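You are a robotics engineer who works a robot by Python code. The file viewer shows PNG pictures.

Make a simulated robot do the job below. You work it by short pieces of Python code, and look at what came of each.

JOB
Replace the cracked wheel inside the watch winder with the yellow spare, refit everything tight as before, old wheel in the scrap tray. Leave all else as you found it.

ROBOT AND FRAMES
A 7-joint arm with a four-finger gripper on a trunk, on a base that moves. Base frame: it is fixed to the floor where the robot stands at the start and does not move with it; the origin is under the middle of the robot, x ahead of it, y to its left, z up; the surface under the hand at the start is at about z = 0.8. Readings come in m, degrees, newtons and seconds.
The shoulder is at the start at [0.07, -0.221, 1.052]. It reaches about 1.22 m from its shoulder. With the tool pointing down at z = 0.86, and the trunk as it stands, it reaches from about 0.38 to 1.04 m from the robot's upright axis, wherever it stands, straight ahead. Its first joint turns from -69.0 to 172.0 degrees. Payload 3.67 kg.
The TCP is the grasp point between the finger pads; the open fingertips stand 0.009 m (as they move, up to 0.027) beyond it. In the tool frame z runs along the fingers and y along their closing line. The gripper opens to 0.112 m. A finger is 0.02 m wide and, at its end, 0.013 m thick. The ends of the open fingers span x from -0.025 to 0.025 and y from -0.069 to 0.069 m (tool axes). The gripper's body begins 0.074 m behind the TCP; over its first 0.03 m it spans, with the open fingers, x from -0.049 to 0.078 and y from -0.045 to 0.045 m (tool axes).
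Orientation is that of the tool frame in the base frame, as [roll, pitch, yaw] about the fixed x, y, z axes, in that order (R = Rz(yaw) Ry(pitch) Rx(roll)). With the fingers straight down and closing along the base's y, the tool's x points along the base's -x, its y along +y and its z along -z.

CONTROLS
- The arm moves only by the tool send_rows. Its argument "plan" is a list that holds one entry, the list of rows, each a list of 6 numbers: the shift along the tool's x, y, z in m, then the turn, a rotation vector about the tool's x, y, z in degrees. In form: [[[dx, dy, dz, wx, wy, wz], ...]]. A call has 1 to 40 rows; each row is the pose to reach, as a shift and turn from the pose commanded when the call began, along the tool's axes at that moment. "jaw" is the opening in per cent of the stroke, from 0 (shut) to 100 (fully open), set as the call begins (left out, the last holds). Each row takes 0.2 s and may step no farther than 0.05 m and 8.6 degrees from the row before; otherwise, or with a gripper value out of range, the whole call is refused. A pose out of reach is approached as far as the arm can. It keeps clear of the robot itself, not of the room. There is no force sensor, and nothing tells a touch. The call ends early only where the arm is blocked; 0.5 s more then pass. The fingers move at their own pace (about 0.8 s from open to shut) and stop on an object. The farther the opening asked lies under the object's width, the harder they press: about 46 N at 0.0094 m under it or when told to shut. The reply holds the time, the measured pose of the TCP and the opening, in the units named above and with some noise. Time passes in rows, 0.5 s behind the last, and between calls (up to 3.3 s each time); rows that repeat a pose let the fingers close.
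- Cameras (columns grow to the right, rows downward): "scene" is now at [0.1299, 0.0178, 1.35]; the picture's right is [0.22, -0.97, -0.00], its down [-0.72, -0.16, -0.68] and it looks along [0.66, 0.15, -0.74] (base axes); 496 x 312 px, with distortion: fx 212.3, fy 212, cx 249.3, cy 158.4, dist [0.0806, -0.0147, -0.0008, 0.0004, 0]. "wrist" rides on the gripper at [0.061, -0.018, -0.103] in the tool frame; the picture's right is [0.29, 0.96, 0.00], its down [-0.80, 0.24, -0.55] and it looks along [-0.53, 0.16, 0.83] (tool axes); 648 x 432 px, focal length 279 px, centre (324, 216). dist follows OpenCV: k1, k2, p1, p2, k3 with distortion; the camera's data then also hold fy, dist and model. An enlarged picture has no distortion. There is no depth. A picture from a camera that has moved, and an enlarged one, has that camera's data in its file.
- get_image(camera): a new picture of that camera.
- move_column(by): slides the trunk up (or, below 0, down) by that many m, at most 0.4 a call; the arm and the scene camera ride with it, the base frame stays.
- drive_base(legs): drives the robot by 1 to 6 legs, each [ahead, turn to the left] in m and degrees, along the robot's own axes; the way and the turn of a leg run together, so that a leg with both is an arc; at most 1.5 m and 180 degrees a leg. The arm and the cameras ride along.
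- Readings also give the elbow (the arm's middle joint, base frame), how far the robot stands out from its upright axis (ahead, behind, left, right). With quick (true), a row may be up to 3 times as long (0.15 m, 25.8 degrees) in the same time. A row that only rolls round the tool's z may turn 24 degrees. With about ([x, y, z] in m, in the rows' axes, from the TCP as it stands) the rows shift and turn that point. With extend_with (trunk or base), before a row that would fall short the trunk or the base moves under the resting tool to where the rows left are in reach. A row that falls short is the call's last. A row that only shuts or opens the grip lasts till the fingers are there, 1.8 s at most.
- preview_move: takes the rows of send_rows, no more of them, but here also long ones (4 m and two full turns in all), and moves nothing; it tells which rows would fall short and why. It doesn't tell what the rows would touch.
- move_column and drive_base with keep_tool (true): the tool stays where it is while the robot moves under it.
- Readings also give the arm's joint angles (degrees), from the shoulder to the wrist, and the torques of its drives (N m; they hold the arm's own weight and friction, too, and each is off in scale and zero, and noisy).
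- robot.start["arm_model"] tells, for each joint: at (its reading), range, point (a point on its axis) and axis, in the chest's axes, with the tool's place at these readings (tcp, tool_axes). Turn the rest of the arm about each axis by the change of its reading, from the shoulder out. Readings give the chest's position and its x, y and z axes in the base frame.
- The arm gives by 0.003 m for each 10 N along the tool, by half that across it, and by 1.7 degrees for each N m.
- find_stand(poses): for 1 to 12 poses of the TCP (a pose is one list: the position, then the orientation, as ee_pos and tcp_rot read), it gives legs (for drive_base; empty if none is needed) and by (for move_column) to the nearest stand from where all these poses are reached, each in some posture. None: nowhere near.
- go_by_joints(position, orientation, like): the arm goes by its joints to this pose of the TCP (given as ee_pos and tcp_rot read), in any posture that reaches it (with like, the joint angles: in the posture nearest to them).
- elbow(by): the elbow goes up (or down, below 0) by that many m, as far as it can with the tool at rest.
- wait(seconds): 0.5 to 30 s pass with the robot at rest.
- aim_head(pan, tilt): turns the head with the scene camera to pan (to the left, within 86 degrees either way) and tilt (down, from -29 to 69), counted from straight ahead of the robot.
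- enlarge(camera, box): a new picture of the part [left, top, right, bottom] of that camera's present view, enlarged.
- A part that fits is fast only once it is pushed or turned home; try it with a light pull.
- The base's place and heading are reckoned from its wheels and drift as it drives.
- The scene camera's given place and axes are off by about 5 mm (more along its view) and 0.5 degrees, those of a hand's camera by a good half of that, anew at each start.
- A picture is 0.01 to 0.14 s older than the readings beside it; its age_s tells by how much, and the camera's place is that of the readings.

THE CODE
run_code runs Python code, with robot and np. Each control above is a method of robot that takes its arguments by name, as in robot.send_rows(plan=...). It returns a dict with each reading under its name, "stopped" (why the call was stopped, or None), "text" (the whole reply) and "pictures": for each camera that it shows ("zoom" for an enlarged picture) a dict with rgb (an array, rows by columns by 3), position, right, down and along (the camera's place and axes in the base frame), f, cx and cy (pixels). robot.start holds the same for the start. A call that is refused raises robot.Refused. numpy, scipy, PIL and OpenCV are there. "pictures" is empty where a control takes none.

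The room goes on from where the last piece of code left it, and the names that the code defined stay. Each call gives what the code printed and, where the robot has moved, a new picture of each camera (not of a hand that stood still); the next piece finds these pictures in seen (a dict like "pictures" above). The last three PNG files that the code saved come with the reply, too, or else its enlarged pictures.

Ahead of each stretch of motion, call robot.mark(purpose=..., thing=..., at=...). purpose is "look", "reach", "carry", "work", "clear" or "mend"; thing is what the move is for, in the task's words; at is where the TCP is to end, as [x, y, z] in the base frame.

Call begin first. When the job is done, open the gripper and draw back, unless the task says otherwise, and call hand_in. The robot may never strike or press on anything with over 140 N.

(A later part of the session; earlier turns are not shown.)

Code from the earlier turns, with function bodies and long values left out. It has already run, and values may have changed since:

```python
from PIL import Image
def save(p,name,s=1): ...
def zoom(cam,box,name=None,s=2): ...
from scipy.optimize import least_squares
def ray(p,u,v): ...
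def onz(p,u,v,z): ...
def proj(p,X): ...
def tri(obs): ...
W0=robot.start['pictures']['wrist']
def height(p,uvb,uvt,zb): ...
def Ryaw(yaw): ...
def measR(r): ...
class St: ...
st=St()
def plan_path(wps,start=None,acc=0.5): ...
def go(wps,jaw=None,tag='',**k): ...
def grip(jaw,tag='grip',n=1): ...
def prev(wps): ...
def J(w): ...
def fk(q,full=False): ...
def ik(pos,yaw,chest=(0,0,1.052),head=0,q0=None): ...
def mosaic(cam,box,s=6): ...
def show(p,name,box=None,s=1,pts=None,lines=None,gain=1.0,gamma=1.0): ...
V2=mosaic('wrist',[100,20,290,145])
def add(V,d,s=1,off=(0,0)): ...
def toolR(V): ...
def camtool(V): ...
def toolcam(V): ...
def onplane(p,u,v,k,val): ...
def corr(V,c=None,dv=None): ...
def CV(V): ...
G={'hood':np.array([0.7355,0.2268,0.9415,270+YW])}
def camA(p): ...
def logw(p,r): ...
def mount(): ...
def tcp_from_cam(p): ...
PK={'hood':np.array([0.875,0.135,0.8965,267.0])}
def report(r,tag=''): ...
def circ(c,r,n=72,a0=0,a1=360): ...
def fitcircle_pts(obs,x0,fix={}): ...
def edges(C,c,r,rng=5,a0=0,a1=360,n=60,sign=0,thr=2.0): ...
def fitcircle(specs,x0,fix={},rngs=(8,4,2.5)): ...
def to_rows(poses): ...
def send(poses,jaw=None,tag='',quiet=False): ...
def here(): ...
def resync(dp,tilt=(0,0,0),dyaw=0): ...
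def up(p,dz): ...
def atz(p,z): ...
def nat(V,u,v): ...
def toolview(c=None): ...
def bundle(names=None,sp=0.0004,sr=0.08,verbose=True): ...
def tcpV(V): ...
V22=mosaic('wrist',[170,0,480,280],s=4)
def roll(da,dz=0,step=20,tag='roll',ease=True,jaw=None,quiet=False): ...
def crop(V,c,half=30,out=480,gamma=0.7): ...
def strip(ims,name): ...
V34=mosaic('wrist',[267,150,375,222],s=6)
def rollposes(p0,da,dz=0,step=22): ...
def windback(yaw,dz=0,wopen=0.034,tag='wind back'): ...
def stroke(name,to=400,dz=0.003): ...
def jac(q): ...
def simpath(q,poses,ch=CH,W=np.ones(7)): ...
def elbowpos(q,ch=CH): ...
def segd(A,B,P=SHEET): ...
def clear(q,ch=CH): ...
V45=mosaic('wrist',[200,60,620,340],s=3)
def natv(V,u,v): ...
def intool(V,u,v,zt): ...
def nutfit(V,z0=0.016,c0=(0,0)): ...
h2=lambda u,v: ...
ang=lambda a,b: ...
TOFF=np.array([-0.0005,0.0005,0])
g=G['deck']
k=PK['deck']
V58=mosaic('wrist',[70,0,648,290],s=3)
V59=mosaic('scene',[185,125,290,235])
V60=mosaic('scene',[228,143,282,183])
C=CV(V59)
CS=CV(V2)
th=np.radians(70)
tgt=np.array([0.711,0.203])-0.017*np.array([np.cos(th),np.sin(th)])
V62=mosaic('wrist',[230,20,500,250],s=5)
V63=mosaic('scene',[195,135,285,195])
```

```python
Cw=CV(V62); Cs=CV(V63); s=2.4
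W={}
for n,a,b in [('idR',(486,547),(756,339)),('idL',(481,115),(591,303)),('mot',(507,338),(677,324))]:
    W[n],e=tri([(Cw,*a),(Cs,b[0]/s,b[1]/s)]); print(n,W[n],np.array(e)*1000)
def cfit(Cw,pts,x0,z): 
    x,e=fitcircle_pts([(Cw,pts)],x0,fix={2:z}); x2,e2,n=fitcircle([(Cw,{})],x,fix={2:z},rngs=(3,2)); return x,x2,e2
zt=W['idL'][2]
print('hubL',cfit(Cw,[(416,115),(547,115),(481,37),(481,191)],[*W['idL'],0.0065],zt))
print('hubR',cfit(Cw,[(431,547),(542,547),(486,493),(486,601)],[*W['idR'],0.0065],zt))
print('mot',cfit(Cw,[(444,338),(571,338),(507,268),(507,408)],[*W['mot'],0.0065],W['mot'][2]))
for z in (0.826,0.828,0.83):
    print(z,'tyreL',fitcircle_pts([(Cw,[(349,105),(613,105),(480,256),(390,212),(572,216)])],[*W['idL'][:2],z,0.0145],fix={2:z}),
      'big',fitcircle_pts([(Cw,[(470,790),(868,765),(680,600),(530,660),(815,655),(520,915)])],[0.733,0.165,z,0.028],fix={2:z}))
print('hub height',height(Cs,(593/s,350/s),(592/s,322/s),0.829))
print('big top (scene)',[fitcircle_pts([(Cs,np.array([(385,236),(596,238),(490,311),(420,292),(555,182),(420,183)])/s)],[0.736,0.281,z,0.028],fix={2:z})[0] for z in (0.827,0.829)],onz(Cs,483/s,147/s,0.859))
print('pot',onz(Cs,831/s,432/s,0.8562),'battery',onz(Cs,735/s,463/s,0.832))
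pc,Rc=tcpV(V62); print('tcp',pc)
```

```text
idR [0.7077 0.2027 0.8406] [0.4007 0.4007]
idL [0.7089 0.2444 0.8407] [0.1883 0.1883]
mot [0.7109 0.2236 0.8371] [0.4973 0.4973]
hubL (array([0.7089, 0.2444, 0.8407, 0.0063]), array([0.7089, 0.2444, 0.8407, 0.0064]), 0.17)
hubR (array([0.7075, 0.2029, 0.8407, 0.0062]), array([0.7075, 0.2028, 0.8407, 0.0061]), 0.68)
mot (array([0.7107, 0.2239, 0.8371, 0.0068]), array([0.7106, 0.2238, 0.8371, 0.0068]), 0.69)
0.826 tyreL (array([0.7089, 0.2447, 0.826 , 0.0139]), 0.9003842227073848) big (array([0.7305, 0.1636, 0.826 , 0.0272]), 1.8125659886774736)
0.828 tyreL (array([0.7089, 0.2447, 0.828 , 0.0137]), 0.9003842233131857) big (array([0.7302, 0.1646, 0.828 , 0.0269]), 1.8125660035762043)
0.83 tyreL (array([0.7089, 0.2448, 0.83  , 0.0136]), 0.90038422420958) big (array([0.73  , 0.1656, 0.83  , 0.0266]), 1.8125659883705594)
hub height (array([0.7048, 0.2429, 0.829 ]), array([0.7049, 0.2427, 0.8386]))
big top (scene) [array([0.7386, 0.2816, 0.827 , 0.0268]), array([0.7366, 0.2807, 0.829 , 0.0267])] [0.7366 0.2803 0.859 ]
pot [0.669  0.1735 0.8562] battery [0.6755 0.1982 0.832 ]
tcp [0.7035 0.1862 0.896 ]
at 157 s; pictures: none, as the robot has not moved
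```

```python
IDR=np.array([0.7075,0.2028])
OBST={'motor':((0.7106,0.2238),0.0068),'bighub':((0.7315,0.1655),0.008),'pot':((0.669,0.1735),0.0035),'collar':((0.669,0.1735),0.0058),'contact':((0.6745,0.198),0.002),'idL':((0.7089,0.2444),0.0064)}
def clearances(yaw,xo,w,wmin=0.0):
    th=np.radians(yaw); ex=np.array([np.cos(th),np.sin(th)]); ey=np.array([np.sin(th),-np.cos(th)]); tcp=IDR-xo*ex; out={}
    for n,(c,r) in OBST.items():
        d=np.array(c)-tcp; x,y=abs(d@ex),abs(d@ey)
        dx=max(0.005-x,x-0.025,0); dy=max(wmin/2-y,y-(w/2+0.0135),0); out[n]=round((np.hypot(dx,dy)-r)*1000,1)
    return out
for xo in (0.015,0.017,0.019):
    for yaw in (60,65,70,75,80,85): print(xo,yaw,clearances(yaw,xo,0.019))
```

```text
0.015 60 {'motor': np.float64(2.9), 'bighub': np.float64(8.4), 'pot': np.float64(1.1), 'collar': np.float64(-1.2), 'contact': np.float64(1.2), 'idL': np.float64(20.3)}
0.015 65 {'motor': np.float64(3.5), 'bighub': np.float64(6.5), 'pot': np.float64(-0.7), 'collar': np.float64(-3.0), 'contact': np.float64(3.2), 'idL': np.float64(21.9)}
0.015 70 {'motor': np.float64(4.0), 'bighub': np.float64(4.3), 'pot': np.float64(-0.3), 'collar': np.float64(-2.6), 'contact': np.float64(5.6), 'idL': np.float64(23.2)}
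0.015 75 {'motor': np.float64(4.3), 'bighub': np.float64(1.8), 'pot': np.float64(3.1), 'collar': np.float64(0.8), 'contact': np.float64(6.3), 'idL': np.float64(24.1)}
0.015 80 {'motor': np.float64(4.4), 'bighub': np.float64(-0.9), 'pot': np.float64(6.3), 'collar': np.float64(4.0), 'contact': np.float64(6.7), 'idL': np.float64(24.8)}
0.015 85 {'motor': np.float64(4.4), 'bighub': np.float64(-3.8), 'pot': np.float64(9.3), 'collar': np.float64(7.0), 'contact': np.float64(7.5), 'idL': np.float64(25.2)}
0.017 60 {'motor': np.float64(4.9), 'bighub': np.float64(8.5), 'pot': np.float64(-0.9), 'collar': np.float64(-3.2), 'contact': np.float64(1.5), 'idL': np.float64(22.3)}
0.017 65 {'motor': np.float64(5.5), 'bighub': np.float64(6.5), 'pot': np.float64(-2.7), 'collar': np.float64(-5.0), 'contact': np.float64(4.1), 'idL': np.float64(23.9)}
0.017 70 {'motor': np.float64(6.0), 'bighub': np.float64(4.3), 'pot': np.float64(-0.3), 'collar': np.float64(-2.6), 'contact': np.float64(5.4), 'idL': np.float64(25.2)}
0.017 75 {'motor': np.float64(6.3), 'bighub': np.float64(1.8), 'pot': np.float64(3.1), 'collar': np.float64(0.8), 'contact': np.float64(5.7), 'idL': np.float64(26.1)}
0.017 80 {'motor': np.float64(6.4), 'bighub': np.float64(-0.9), 'pot': np.float64(6.3), 'collar': np.float64(4.0), 'contact': np.float64(6.7), 'idL': np.float64(26.8)}
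0.017 85 {'motor': np.float64(6.4), 'bighub': np.float64(-3.8), 'pot': np.float64(9.3), 'collar': np.float64(7.0), 'contact': np.float64(7.5), 'idL': np.float64(27.2)}
0.019 60 {'motor': np.float64(6.9), 'bighub': np.float64(8.8), 'pot': np.float64(-2.9), 'collar': np.float64(-5.2), 'contact': np.float64(2.6), 'idL': np.float64(24.3)}
0.019 65 {'motor': np.float64(7.5), 'bighub': np.float64(6.5), 'pot': np.float64(-3.5), 'collar': np.float64(-5.8), 'contact': np.float64(4.5), 'idL': np.float64(25.9)}
0.019 70 {'motor': np.float64(8.0), 'bighub': np.float64(4.3), 'pot': np.float64(-0.3), 'collar': np.float64(-2.6), 'contact': np.float64(4.6), 'idL': np.float64(27.2)}
0.019 75 {'motor': np.float64(8.3), 'bighub': np.float64(1.8), 'pot': np.float64(3.1), 'collar': np.float64(0.8), 'contact': np.float64(5.6), 'idL': np.float64(28.1)}
0.019 80 {'motor': np.float64(8.4), 'bighub': np.float64(-0.9), 'pot': np.float64(6.3), 'collar': np.float64(4.0), 'contact': np.float64(6.7), 'idL': np.float64(28.8)}
0.019 85 {'motor': np.float64(8.4), 'bighub': np.float64(-3.8), 'pot': np.float64(9.3), 'collar': np.float64(7.0), 'contact': np.float64(7.5), 'idL': np.float64(29.2)}
at 157 s; pictures: none, as the robot has not moved
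```

```python
for V,w,uv in [(V22,0.0153,(722,560)),(V62,0.0257,(662,615)),(V34,0.0233,None)][:2]:
    print(w,onplane(toolview(),*natv(V,*uv),0,0.0245)*1000,onplane(toolview(),*natv(V,*uv),1,w/2+0.0008)*1000)
print(clearances(74,0.015,0.0175))
G['wheel']=np.array([0.7047,0.1897,0.8595,74.0]); g=G['wheel']
go([(*atz(g,0.89),0.04,0.003),(*atz(g,0.872),0.04)],jaw=J(0.0175),tag='near wheel')
V64=mosaic('wrist',[230,20,450,250],s=5); show(V64,'a.png')
V65=mosaic('scene',[215,135,285,190]); show(V65,'b.png',s=3)
```

```text
0.0153 [24.5     7.1015 24.1574] [22.3865  8.45   31.4327]
0.0257 [24.5    13.1131 25.1443] [23.8297 13.65   27.4694]
{'motor': np.float64(4.2), 'bighub': np.float64(3.1), 'pot': np.float64(3.2), 'collar': np.float64(0.9), 'contact': np.float64(7.0), 'idL': np.float64(24.0)}
near wheel t=158.2 cmd=[0.7047 0.1897 0.872 ] yaw=74.0 err=[-1.   0.5  0.2] [ 0.1  0.3 -0. ] camerr=[-0.2 -1.1 -0.1] [-0.01  0.15 -0.12] w=0.0175 stop=None
   q=[150.8, -12.5, 10.1, 116.4, 10.8, -33.2, 133.5] tau=[42.59, 12.38, -0.3, -16.23, 0.02, 0.33, -0.07]
at 158 s; pictures: scene, wrist, a.png, b.png
```

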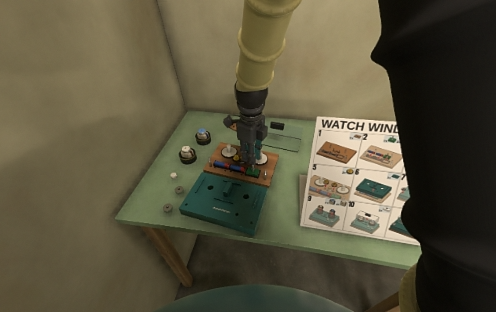

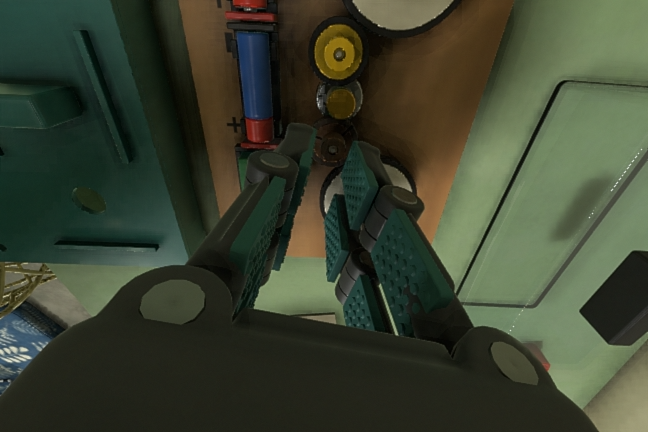

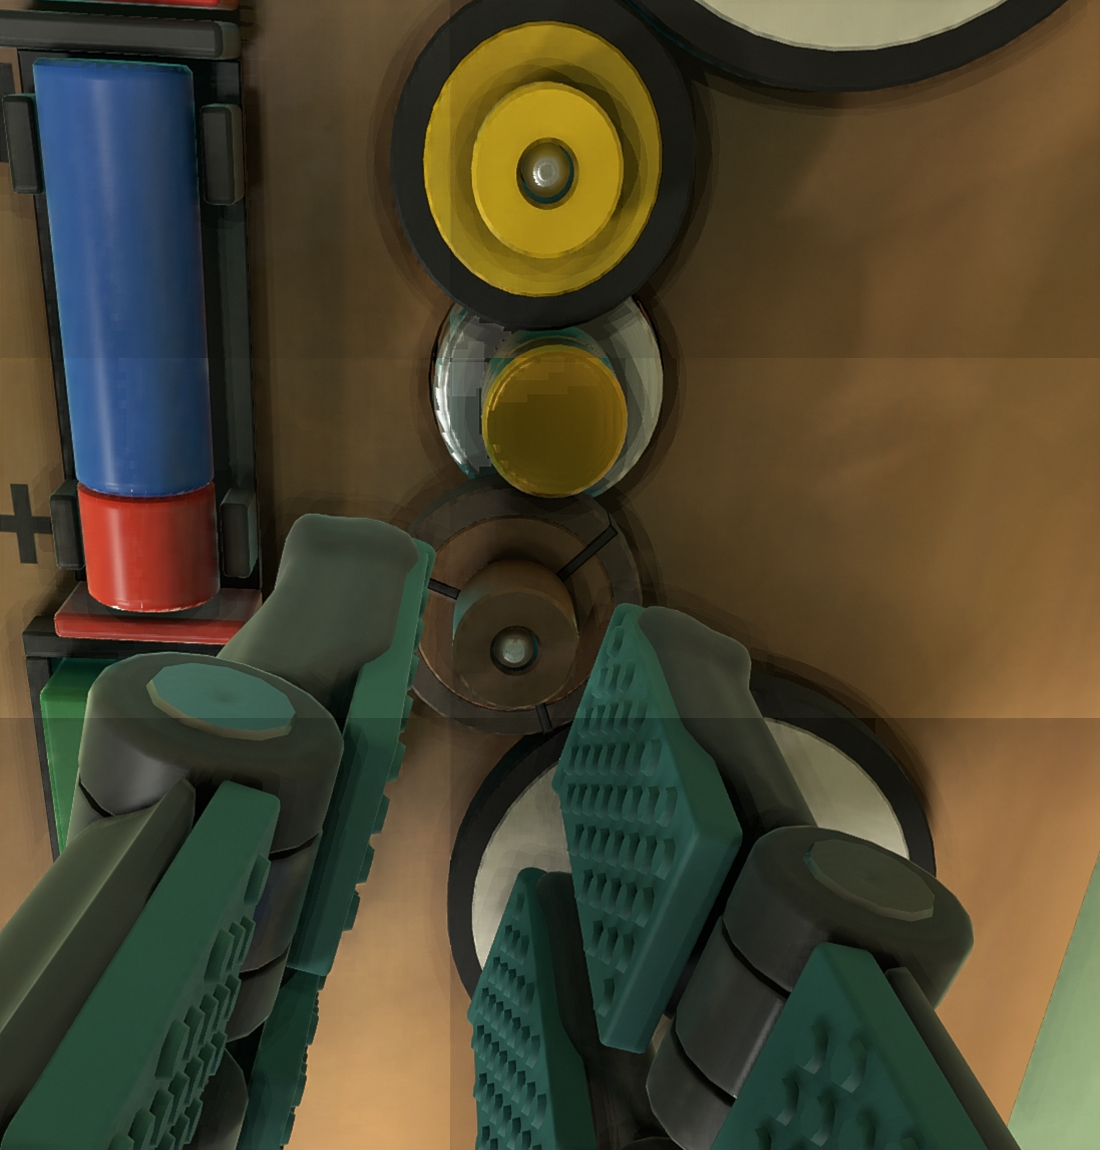

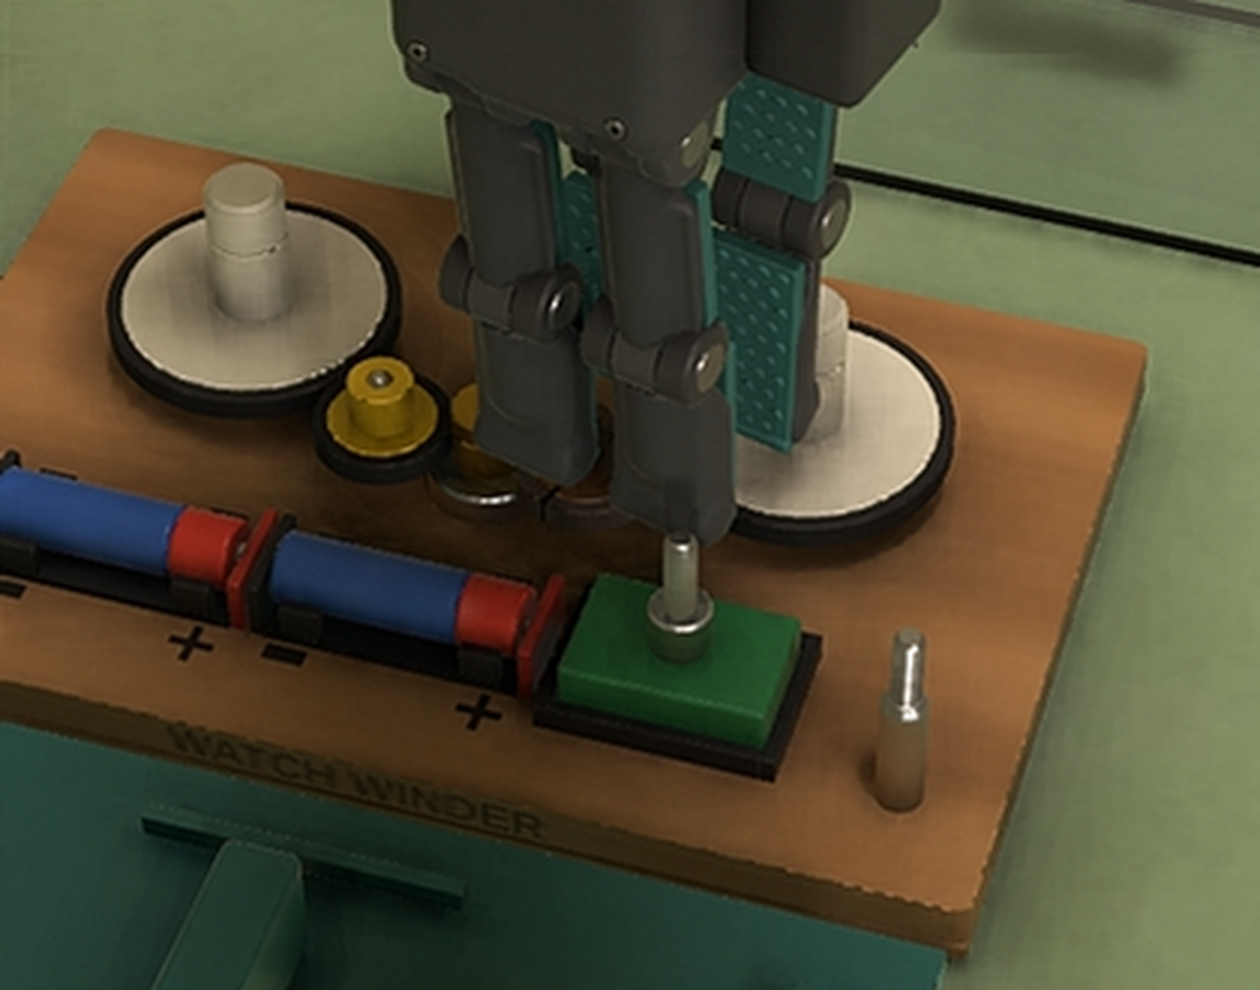

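```python
for zt in (0.030,0.031,0.032):
    a=intool(V64,515,650,zt); b=intool(V64,547,170,zt); m=intool(V64,555,421,zt+0.0036); print(zt,(a-TOFF)*1000,(b-TOFF)*1000,np.linalg.norm(a-b)*1000,(m-TOFF)*1000)
zt=0.896-0.8407; a=intool(V62,486,547,zt); b=intool(V62,481,115,zt); print(np.linalg.norm(a-b)*1000)
# fingertip corners of the near pair
def tipfit(V,uvp,uvm,uv5=None):
    TV=toolview()
    def f(x):
        r=[proj(TV,[0.0247+TOFF[0],x[0]+x[1],x[2]])-natv(V,*uvp),proj(TV,[0.0247+TOFF[0],x[0]-x[1],x[2]])-natv(V,*uvm)]
        if uv5: r.append(proj(TV,[0.0053+TOFF[0],x[0]+x[1],x[2]])-natv(V,*uv5))
        return np.concatenate(r)
    s=least_squares(f,[0,0.01,0.026],x_scale=1e-3); return s.x*1000,s.fun.round(2)
print(tipfit(V64,(617,603),(436,543),(552,790))); print(tipfit(V62,(659,613),(393,531),(589,799)))
```

```text
0.03 [16.0221  1.1495 30.    ] [55.9042 -9.0046 30.    ] 41.15443933471835 [36.8419 -1.6125 33.6   ]
0.031 [15.6769  1.2855 31.    ] [55.8593 -8.945  31.    ] 41.46435350971091 [36.6584 -1.5003 34.6   ]
0.032 [15.3317  1.4216 32.    ] [55.8144 -8.8855 32.    ] 41.77426768470349 [36.4749 -1.3881 35.6   ]
41.477820391144554
(array([-0.0691,  8.9603, 25.2823]), array([ 0.28,  0.27, -0.31,  1.02, -0.09, -1.05]))
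(array([-0.0435, 13.0227, 25.5727]), array([-0.02,  0.56, -0.19,  0.63,  0.11, -0.95]))
at 158 s; pictures: none, as the robot has not moved
```

```python
G['wheel']=np.array([0.7062,0.1893,0.8588,74.0]); g=G['wheel']
go([(*atz(g,0.868),0.02,0.001),(*g,0.03)],tag='wheel down')
V66=mosaic('wrist',[260,30,430,220],s=5)
grip(J(0.006),'wheel grip')
V67=mosaic('wrist',[260,30,430,220],s=5)
strip([Image.fromarray((np.clip(V['rgb']/255.,0,1)**0.7*255).astype(np.uint8)) for V in (V66,V67)],'a.png')
V68=mosaic('scene',[215,135,285,190]); show(V68,'b.png',s=3)
```

```text
wheel down t=159.2 cmd=[0.7062 0.1893 0.8588] yaw=74.0 err=[0.9 0.9 0.2] [-0.   0.2 -0. ] camerr=[-0.9 -0.7  1. ] [-0.03  0.1  -0.15] w=0.0175 stop=None
   q=[149.4, -12.4, 10.1, 116.2, 10.2, -31.9, 133.9] tau=[43.89, 11.05, -0.9, -16.28, -0.02, 0.67, -0.03]
wheel grip t=159.8 cmd=[0.7062 0.1893 0.8588] yaw=74.0 err=[1.  0.8 0.2] [-0.   0.2 -0. ] camerr=[-0.7 -0.7  0.9] [-0.01  0.14 -0.14] w=0.0119 stop=None
   q=[149.4, -12.4, 10.1, 116.2, 10.2, -31.9, 133.9] tau=[43.68, 12.0, -0.14, -15.89, -0.06, 0.31, 0.0]
at 160 s; pictures: scene, wrist, a.png, b.png
```

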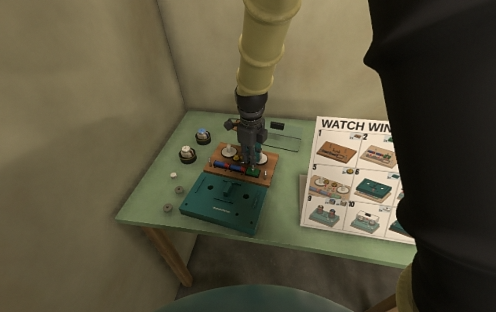

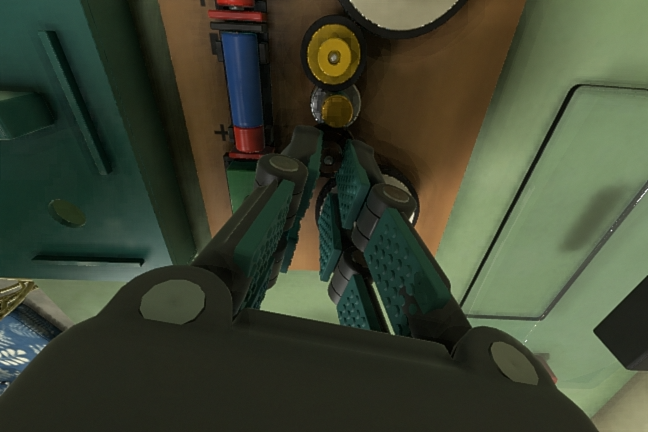

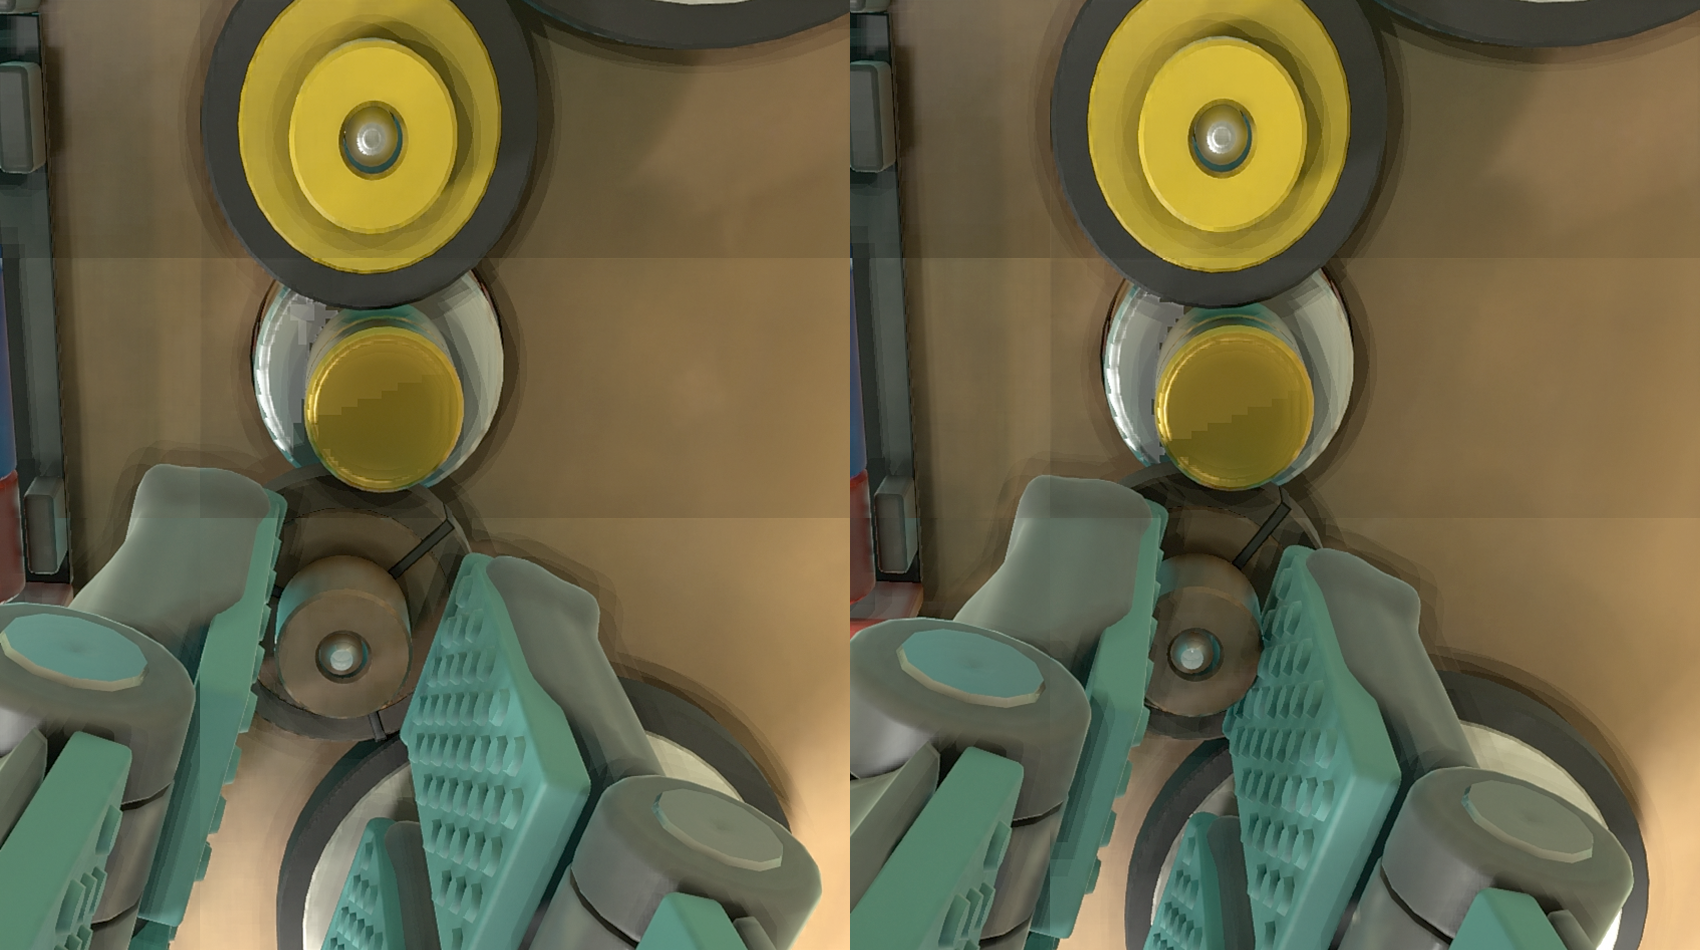

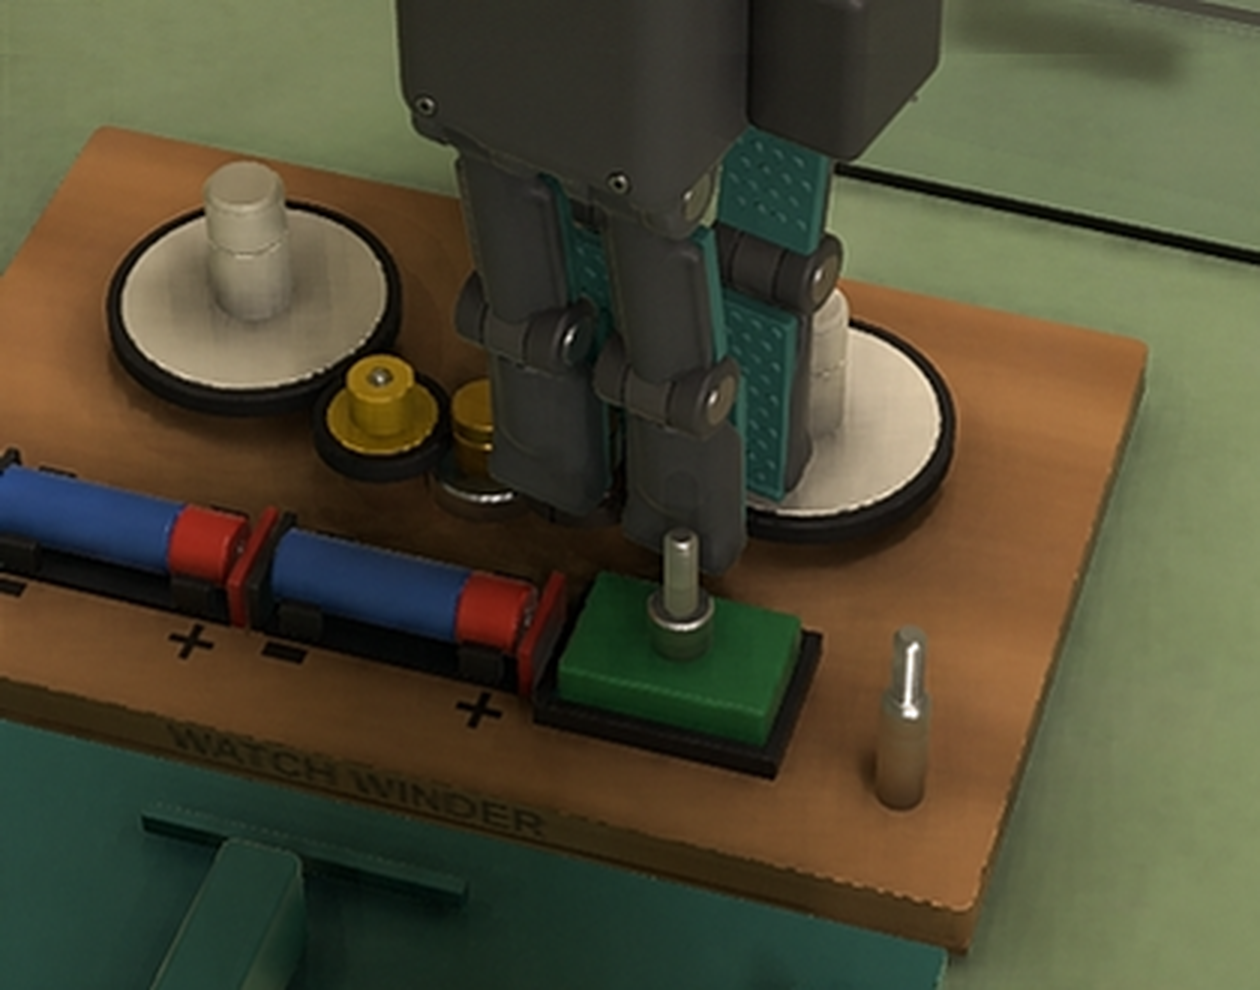

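```python
robot.mark(purpose='carry',thing='cracked wheel',at=[0.915,-0.085,0.84])
go([(*up(g,0.021),0.025)],tag='wheel up')
V69=mosaic('wrist',[260,30,430,220],s=5)
V70=mosaic('scene',[215,135,285,190]); show(V70,'b.png',s=3); show(V69,'a.png',gamma=0.7)
C=CV(V2)
T4=np.array([onz(C,*uv,0.822) for uv in [(572,128),(1050,395),(925,702),(480,470)]]); print('tray',T4,T4.mean(0))
print(height(CV(V45),(1128,651),(1130,690),0.8))
for z in (0.812,0.816,0.82): print(z,onz(C,138,172,z))
```

```text
wheel up t=161.2 cmd=[0.7062 0.1893 0.8798] yaw=74.0 err=[ 2.1 -0.2 -0.6] [-0.   0.2 -0. ] camerr=[ 1.  -1.5 -0.4] [-0.08  0.19 -0.16] w=0.0119 stop=None
   q=[151.3, -12.3, 10.0, 116.0, 10.4, -34.0, 133.7] tau=[42.84, 10.92, 0.11, -16.6, 0.05, 0.11, 0.05]
tray [[ 0.8804 -0.142   0.822 ]
 [ 0.8615 -0.0358  0.822 ]
 [ 0.9401 -0.0219  0.822 ]
 [ 0.9569 -0.1304  0.822 ]] [ 0.9097 -0.0825  0.822 ]
(array([ 0.9022, -0.0276,  0.8   ]), array([ 0.8968, -0.0333,  0.8116]))
0.812 [ 0.9493 -0.2152  0.812 ]
0.816 [ 0.9476 -0.2134  0.816 ]
0.82 [ 0.9459 -0.2116  0.82  ]
at 161 s; pictures: scene, wrist, b.png, a.png
```

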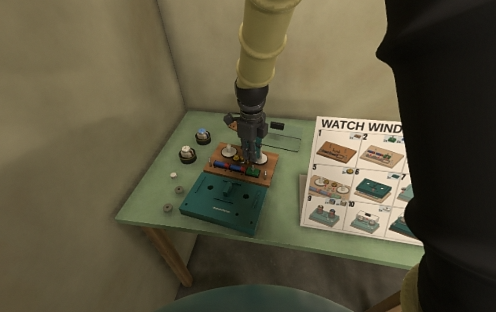

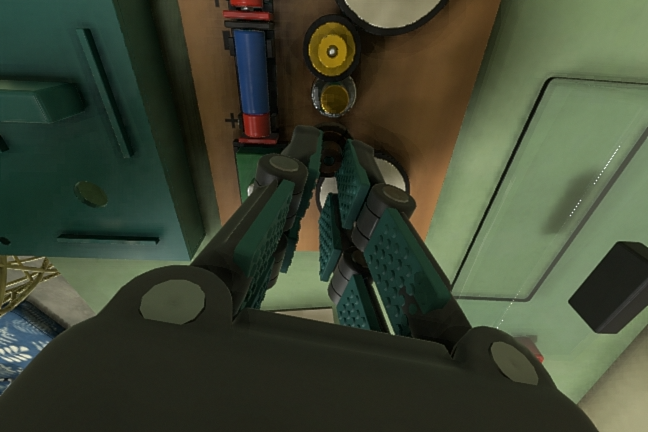

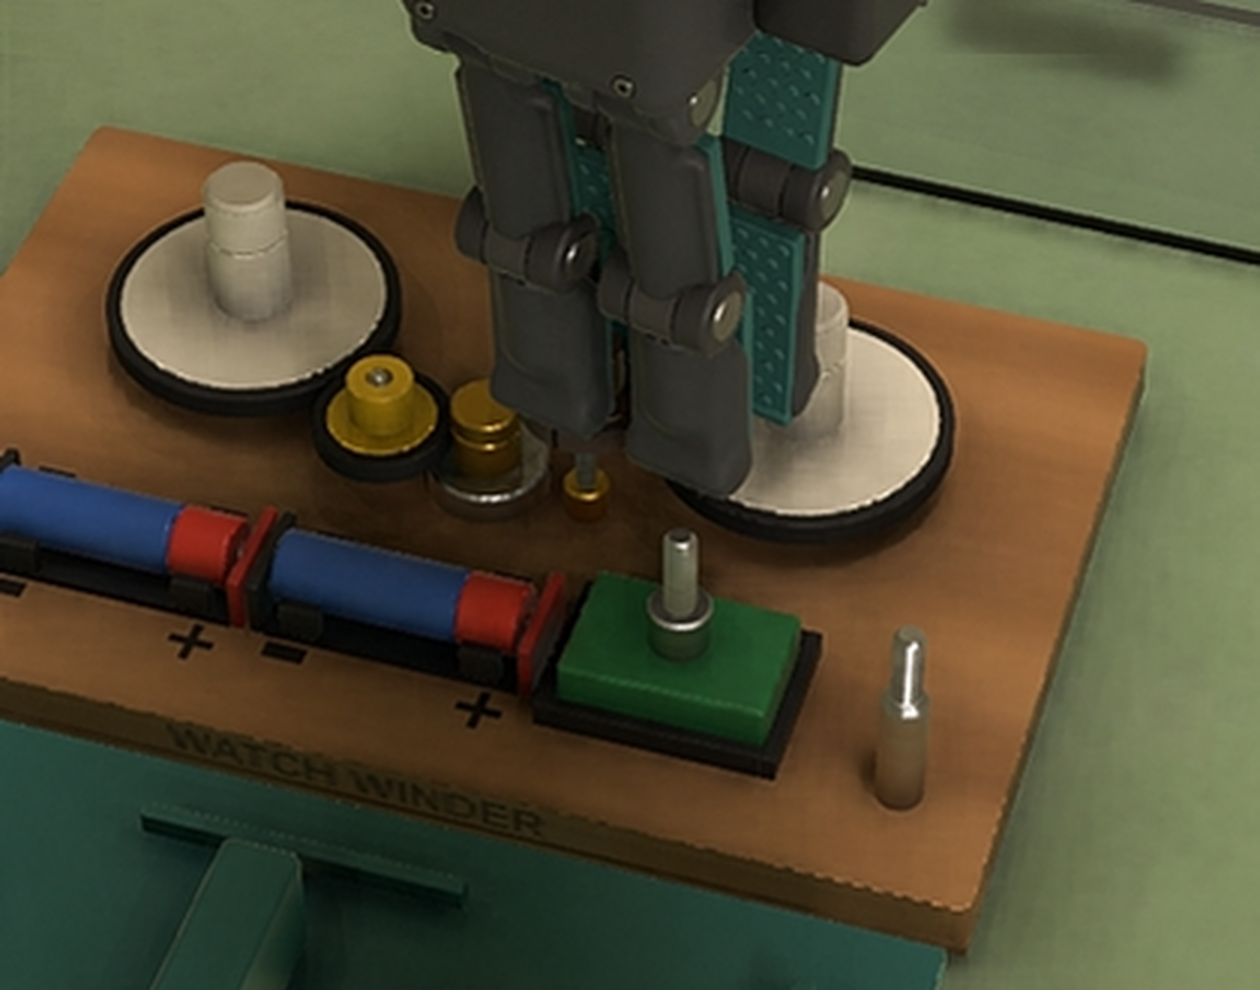

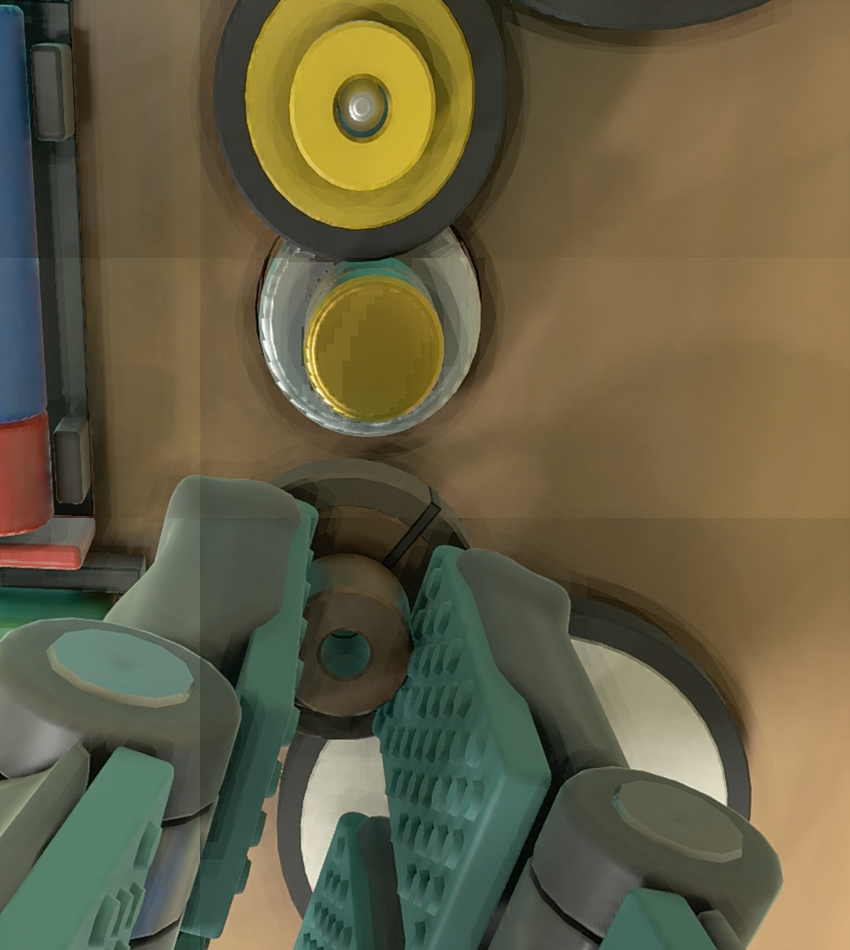

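```python
TR=np.array([0.910,-0.087,0.8385,74.0])
w=[(*atz(g,0.955),0.12,0.03),(0.87,0.09,0.965,74,0.22,0.06),(*atz(TR,0.94),0.2,0.03),(*up(TR,0.012),0.12,0),(*TR,0.04)]
P=plan_path(w); SP=np.array([0.9435,-0.227,0.834,74.0])
P2=plan_path([(*atz(TR,0.885),0.1,0.015),(*atz(SP,0.885),0.15,0.015),(*SP,0.1)],start=TR)
Q=simpath(st.last['joint angles'],np.r_[P,P2]); CL=np.array([clear(q) for q in Q]); print(CL.min(0).round(3),Q[len(P)-1].round(0),Q[-1].round(0))
assert CL[:,:5].min()>0.03
go(w,tag='in tray')
V71=mosaic('wrist',[130,0,520,300],s=3); show(V71,'a.png')
```

```text
[0.256 0.186 0.11  0.094 0.178 1.404] [141.  11. -10. 103.  -4. -37. 115.] [141.  21. -17.  98.  -8. -39. 107.]
in tray t=165.3 cmd=[ 0.91   -0.087   0.8385] yaw=74.0 err=[-0.4  0.2 -1.4] [ 0.1  0.2 -0. ] camerr=[-0.9 -0.9  1.3] [-0.03  0.05 -0.1 ] w=0.0119 stop=None
   q=[140.8, 11.3, -10.2, 102.8, -3.6, -36.8, 115.5] tau=[49.81, -15.38, 2.46, -17.1, 0.01, 0.42, 0.01]
at 165 s; pictures: scene, wrist, a.png
```

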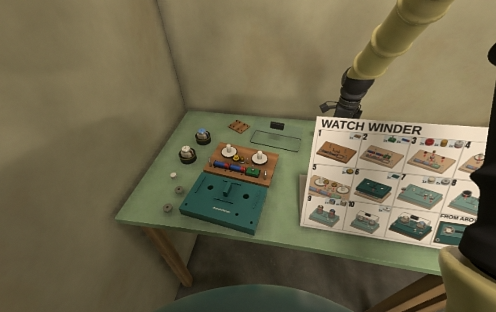

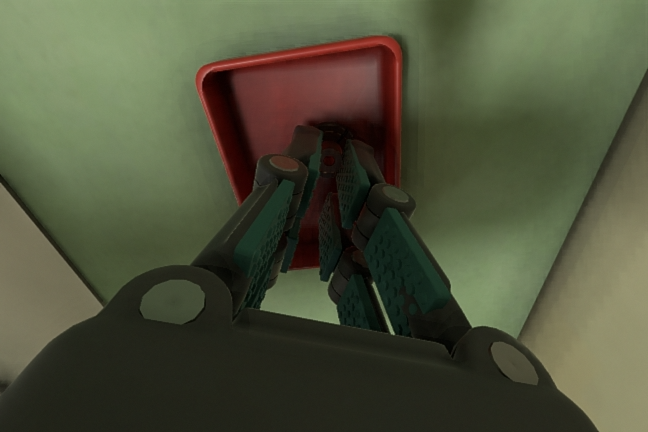

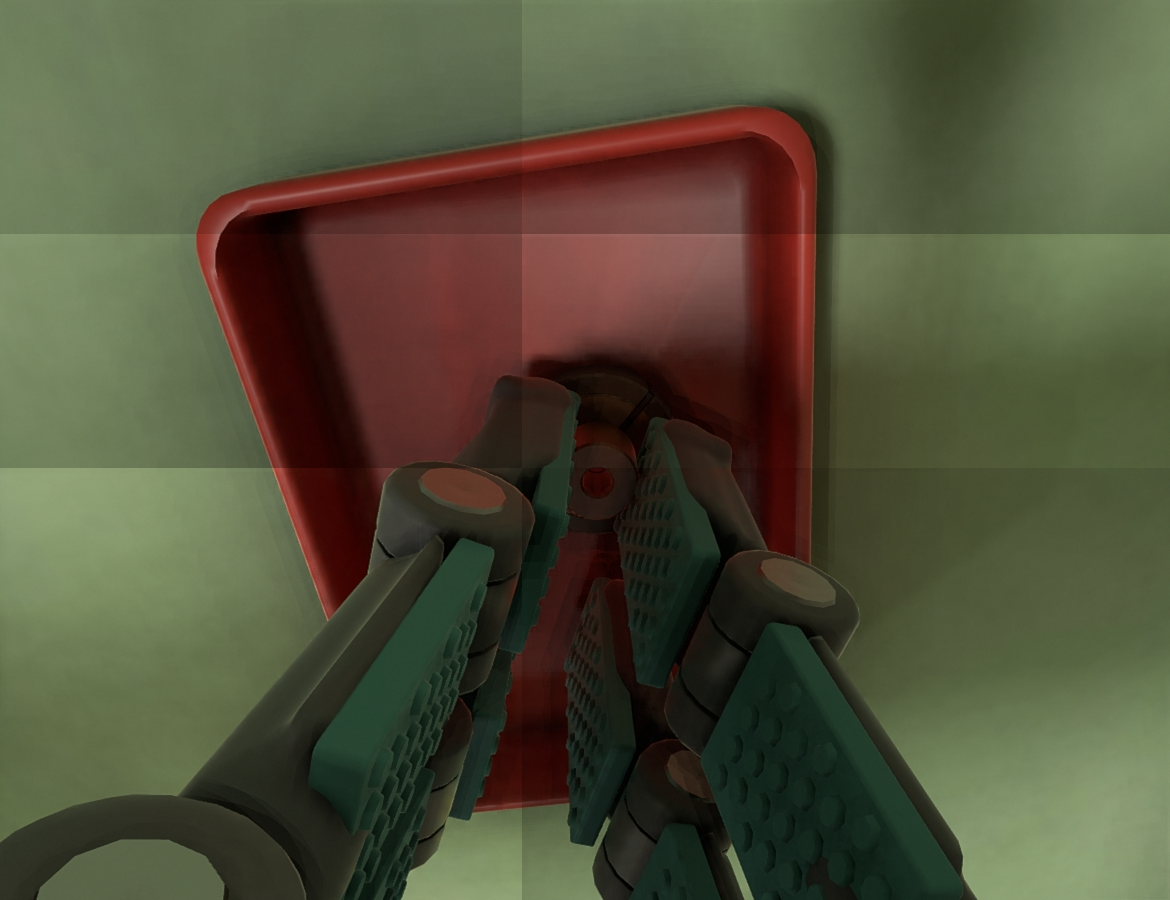

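```python
V72=mosaic('scene',[200,135,283,192]); show(V72,'b.png',s=2.6)
robot.mark(purpose='clear',thing='cracked wheel',at=list(atz(TR,0.88)[:3]))
grip(J(0.024),'wheel release')
V73=mosaic('wrist',[260,80,430,220],s=4); show(V73,'c.png',gamma=0.6)
SP=np.array([0.9435,-0.2275,0.834,74.0])
robot.mark(purpose='reach',thing='yellow spare wheel',at=list(SP[:3]))
go([(*atz(TR,0.885),0.1,0.015),(*atz(SP,0.885),0.15,0.015),(*atz(SP,0.853),0.08)],tag='over spare')
V74=mosaic('wrist',[260,60,430,220],s=6); show(V74,'a.png')
```

```text
wheel release t=165.8 cmd=[ 0.91   -0.087   0.8385] yaw=74.0 err=[ 0.6 -0.5 -0.5] [0.2 0.3 0. ] camerr=[ 1.3 -0.5  0.2] [-0.01  0.22 -0.03] w=0.0242 stop=None
   q=[140.7, 11.4, -10.1, 102.7, -3.6, -36.9, 115.3] tau=[52.53, -17.54, 2.14, -16.94, -0.01, 0.17, 0.02]
over spare t=168.3 cmd=[ 0.9435 -0.2275  0.853 ] yaw=74.0 err=[-0.3  0.2 -1.8] [0.2 0.3 0. ] camerr=[-1.5 -0.4 -0.6] [ 0.17  0.16 -0.06] w=0.0242 stop=None
   q=[142.7, 21.0, -17.3, 97.9, -7.9, -40.8, 107.1] tau=[49.42, -29.47, 3.63, -17.65, 0.06, 0.33, 0.07]
at 168 s; pictures: scene, wrist, b.png, c.png, a.png
```

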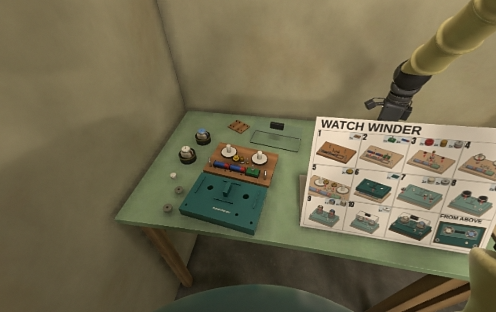

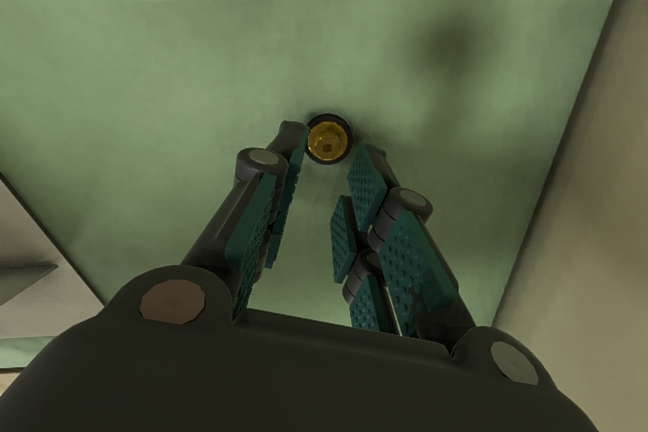

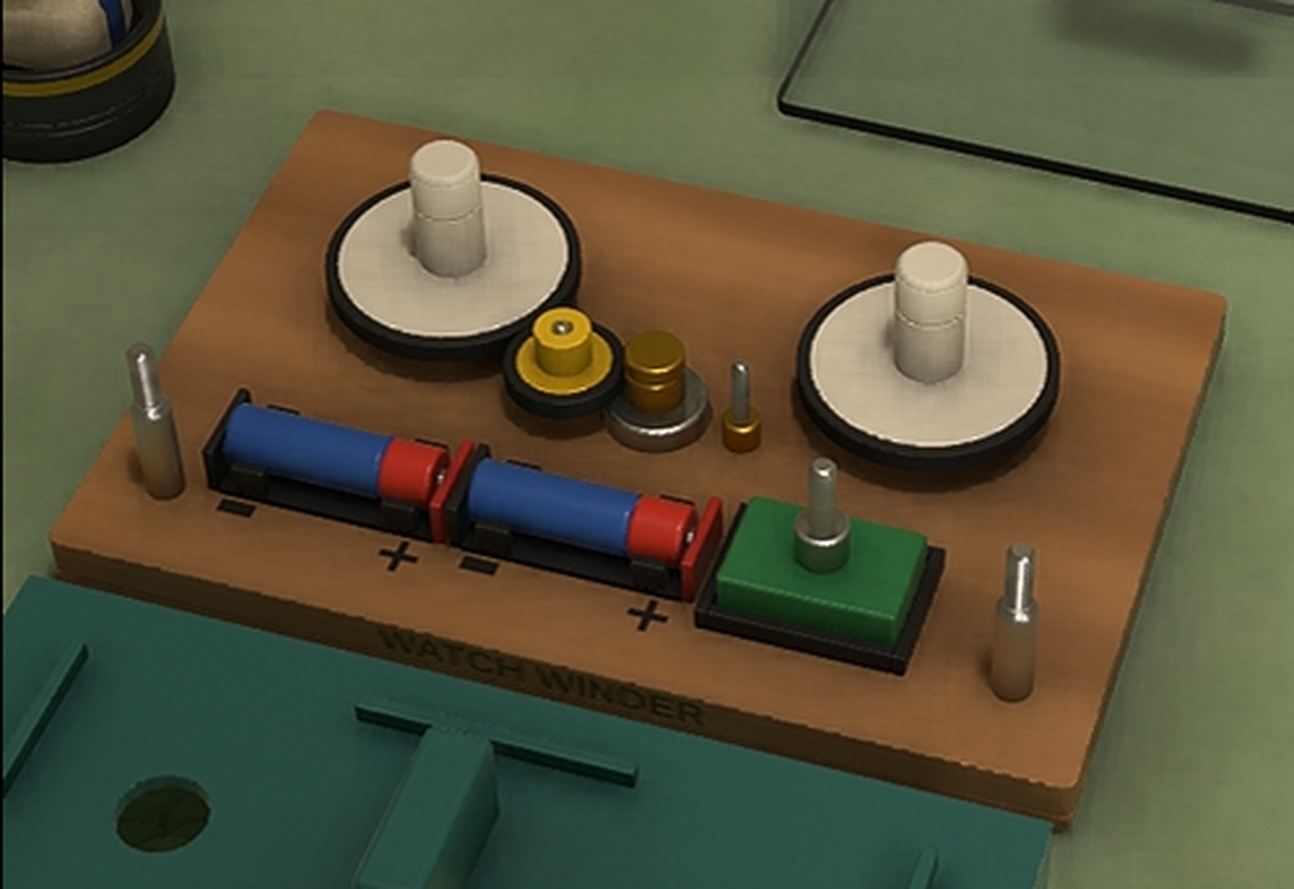

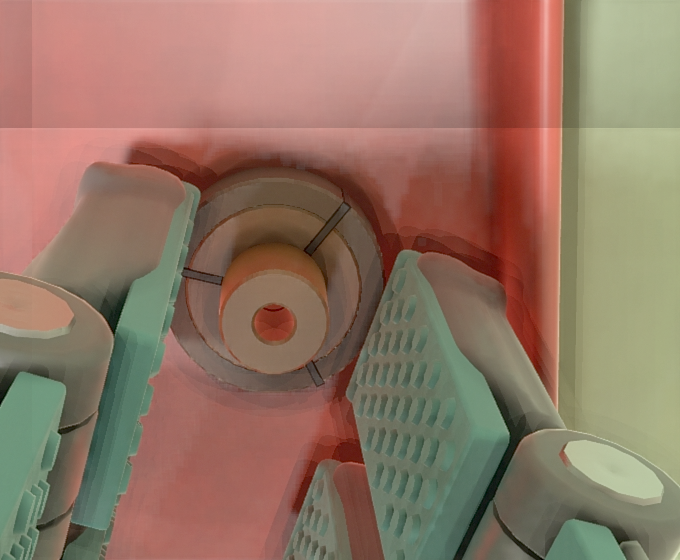

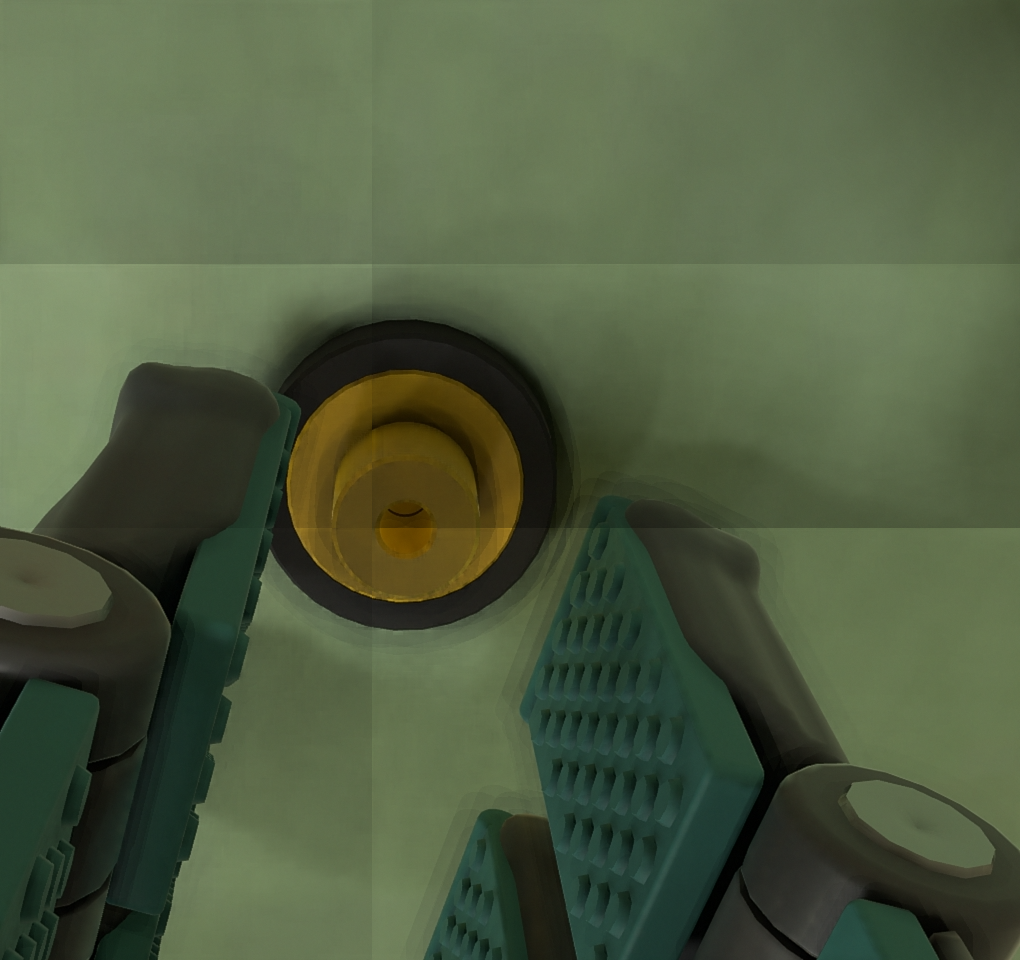

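```python
def TVof(V): return dict(toolview(),f=V['f'],cx=V['cx'],cy=V['cy'],rgb=V['rgb'])
# reference: left idler in V64 (hub top at tool z 0.031)
T=TVof(V64); b=intool(V64,547,170,0.031)
print('hubL',fitcircle([(T,{})],[*b,0.0064],fix={2:0.031},rngs=(5,3,2)))
x,e=fitcircle_pts([(T,[(425,158),(661,158),(543,21),(543,296)])],[b[0],b[1],0.041,0.0107],fix={2:0.041}); print('discL',fitcircle([(T,{})],x,fix={2:0.041},rngs=(3,2)))
T=TVof(V74); c=intool(V74,406,528,0.037); print(c)
x,e=fitcircle_pts([(T,[(288,485),(523,483),(406,370),(405,602)])],[c[0],c[1],0.047,0.0107],fix={2:0.047}); xd,e,n=fitcircle([(T,dict(a0=-130,a1=130))],x,fix={2:0.047},rngs=(3,2)); print('disc',xd,e,n)
x,e=fitcircle_pts([(T,[(331,529),(481,528),(406,456),(406,600)])],[*c,0.0064],fix={2:0.037}); print('hub',x,e)
print('old in hand',intool(V69,345,654,0.018),intool(V67,345,654,0.018), 'pin',intool(V67,341,655,0.018))
T=TVof(V67); b=intool(V67,372,136,0.018); print(b,np.linalg.norm(b-intool(V67,341,655,0.018)))
```

```text
hubL (array([ 0.0551, -0.0084,  0.031 ,  0.0064]), 0.68, [58])
discL (array([ 0.055 , -0.0084,  0.041 ,  0.0106]), 0.2, [59])
[ 0.0132 -0.0004  0.037 ]
disc [ 0.0131 -0.0004  0.047   0.0108] 0.38 [58]
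hub [ 0.013  -0.0004  0.037   0.0065] 0.2836702764925629
old in hand [ 0.0141 -0.0002  0.018 ] [ 0.0141 -0.0002  0.018 ] pin [ 0.0139 -0.0005  0.018 ]
[ 0.0543 -0.0107  0.018 ] 0.04168250101781369
at 168 s; pictures: none, as the robot has not moved
```

```python
T=TVof(V64); xL,_,_=fitcircle([(T,{})],[0.055,-0.0084,0.041,0.0106],fix={2:0.041},rngs=(3,2)); RD=xL[3]
T=TVof(V74); xd,e,n=fitcircle([(T,dict(a0=-130,a1=130))],[0.0135,-0.0005,0.045,RD],fix={3:RD},rngs=(4,2)); print(RD*1000,xd*1000,e)
dz=np.clip(xd[2]-0.010-0.018,0.0165,0.0195); print(dz)
d=Ryaw(74).apply([xd[0]-0.0143,xd[1]+0.0001,0])
SP=np.array([st.p[0]+d[0],st.p[1]+d[1],st.p[2]-dz,74.0])
go([(*SP,0.04)],tag='spare down')
grip(J(0.005),'spare grip')
V75=mosaic('wrist',[260,60,430,220],s=6); show(V75,'a.png',gamma=0.7)
```

```text
10.624785586123943 [13.9086 -0.6626 44.5821 10.6248] 0.37
0.016582141220655818
spare down t=169.3 cmd=[ 0.9429 -0.2277  0.8364] yaw=74.0 err=[ 0.3 -0.7  0.4] [0.2 0.3 0. ] camerr=[-0.7 -1.7 -0.7] [ 0.02  0.21 -0.14] w=0.0242 stop=None
   q=[141.5, 21.6, -16.9, 97.8, -8.4, -39.7, 107.5] tau=[49.7, -29.03, 3.69, -17.71, 0.01, 0.36, 0.09]
spare grip t=170.3 cmd=[ 0.9429 -0.2277  0.8364] yaw=74.0 err=[ 0.1 -1.   0.6] [ 0.2  0.1 -0.1] camerr=[-1.  -2.  -0.5] [ 0.13  0.2  -0.13] w=0.0129 stop=None
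   q=[141.6, 21.7, -16.9, 97.9, -8.4, -39.7, 107.4] tau=[48.86, -28.13, 3.09, -17.13, -0.11, 0.42, 0.03]
at 170 s; pictures: scene, wrist, a.png
```

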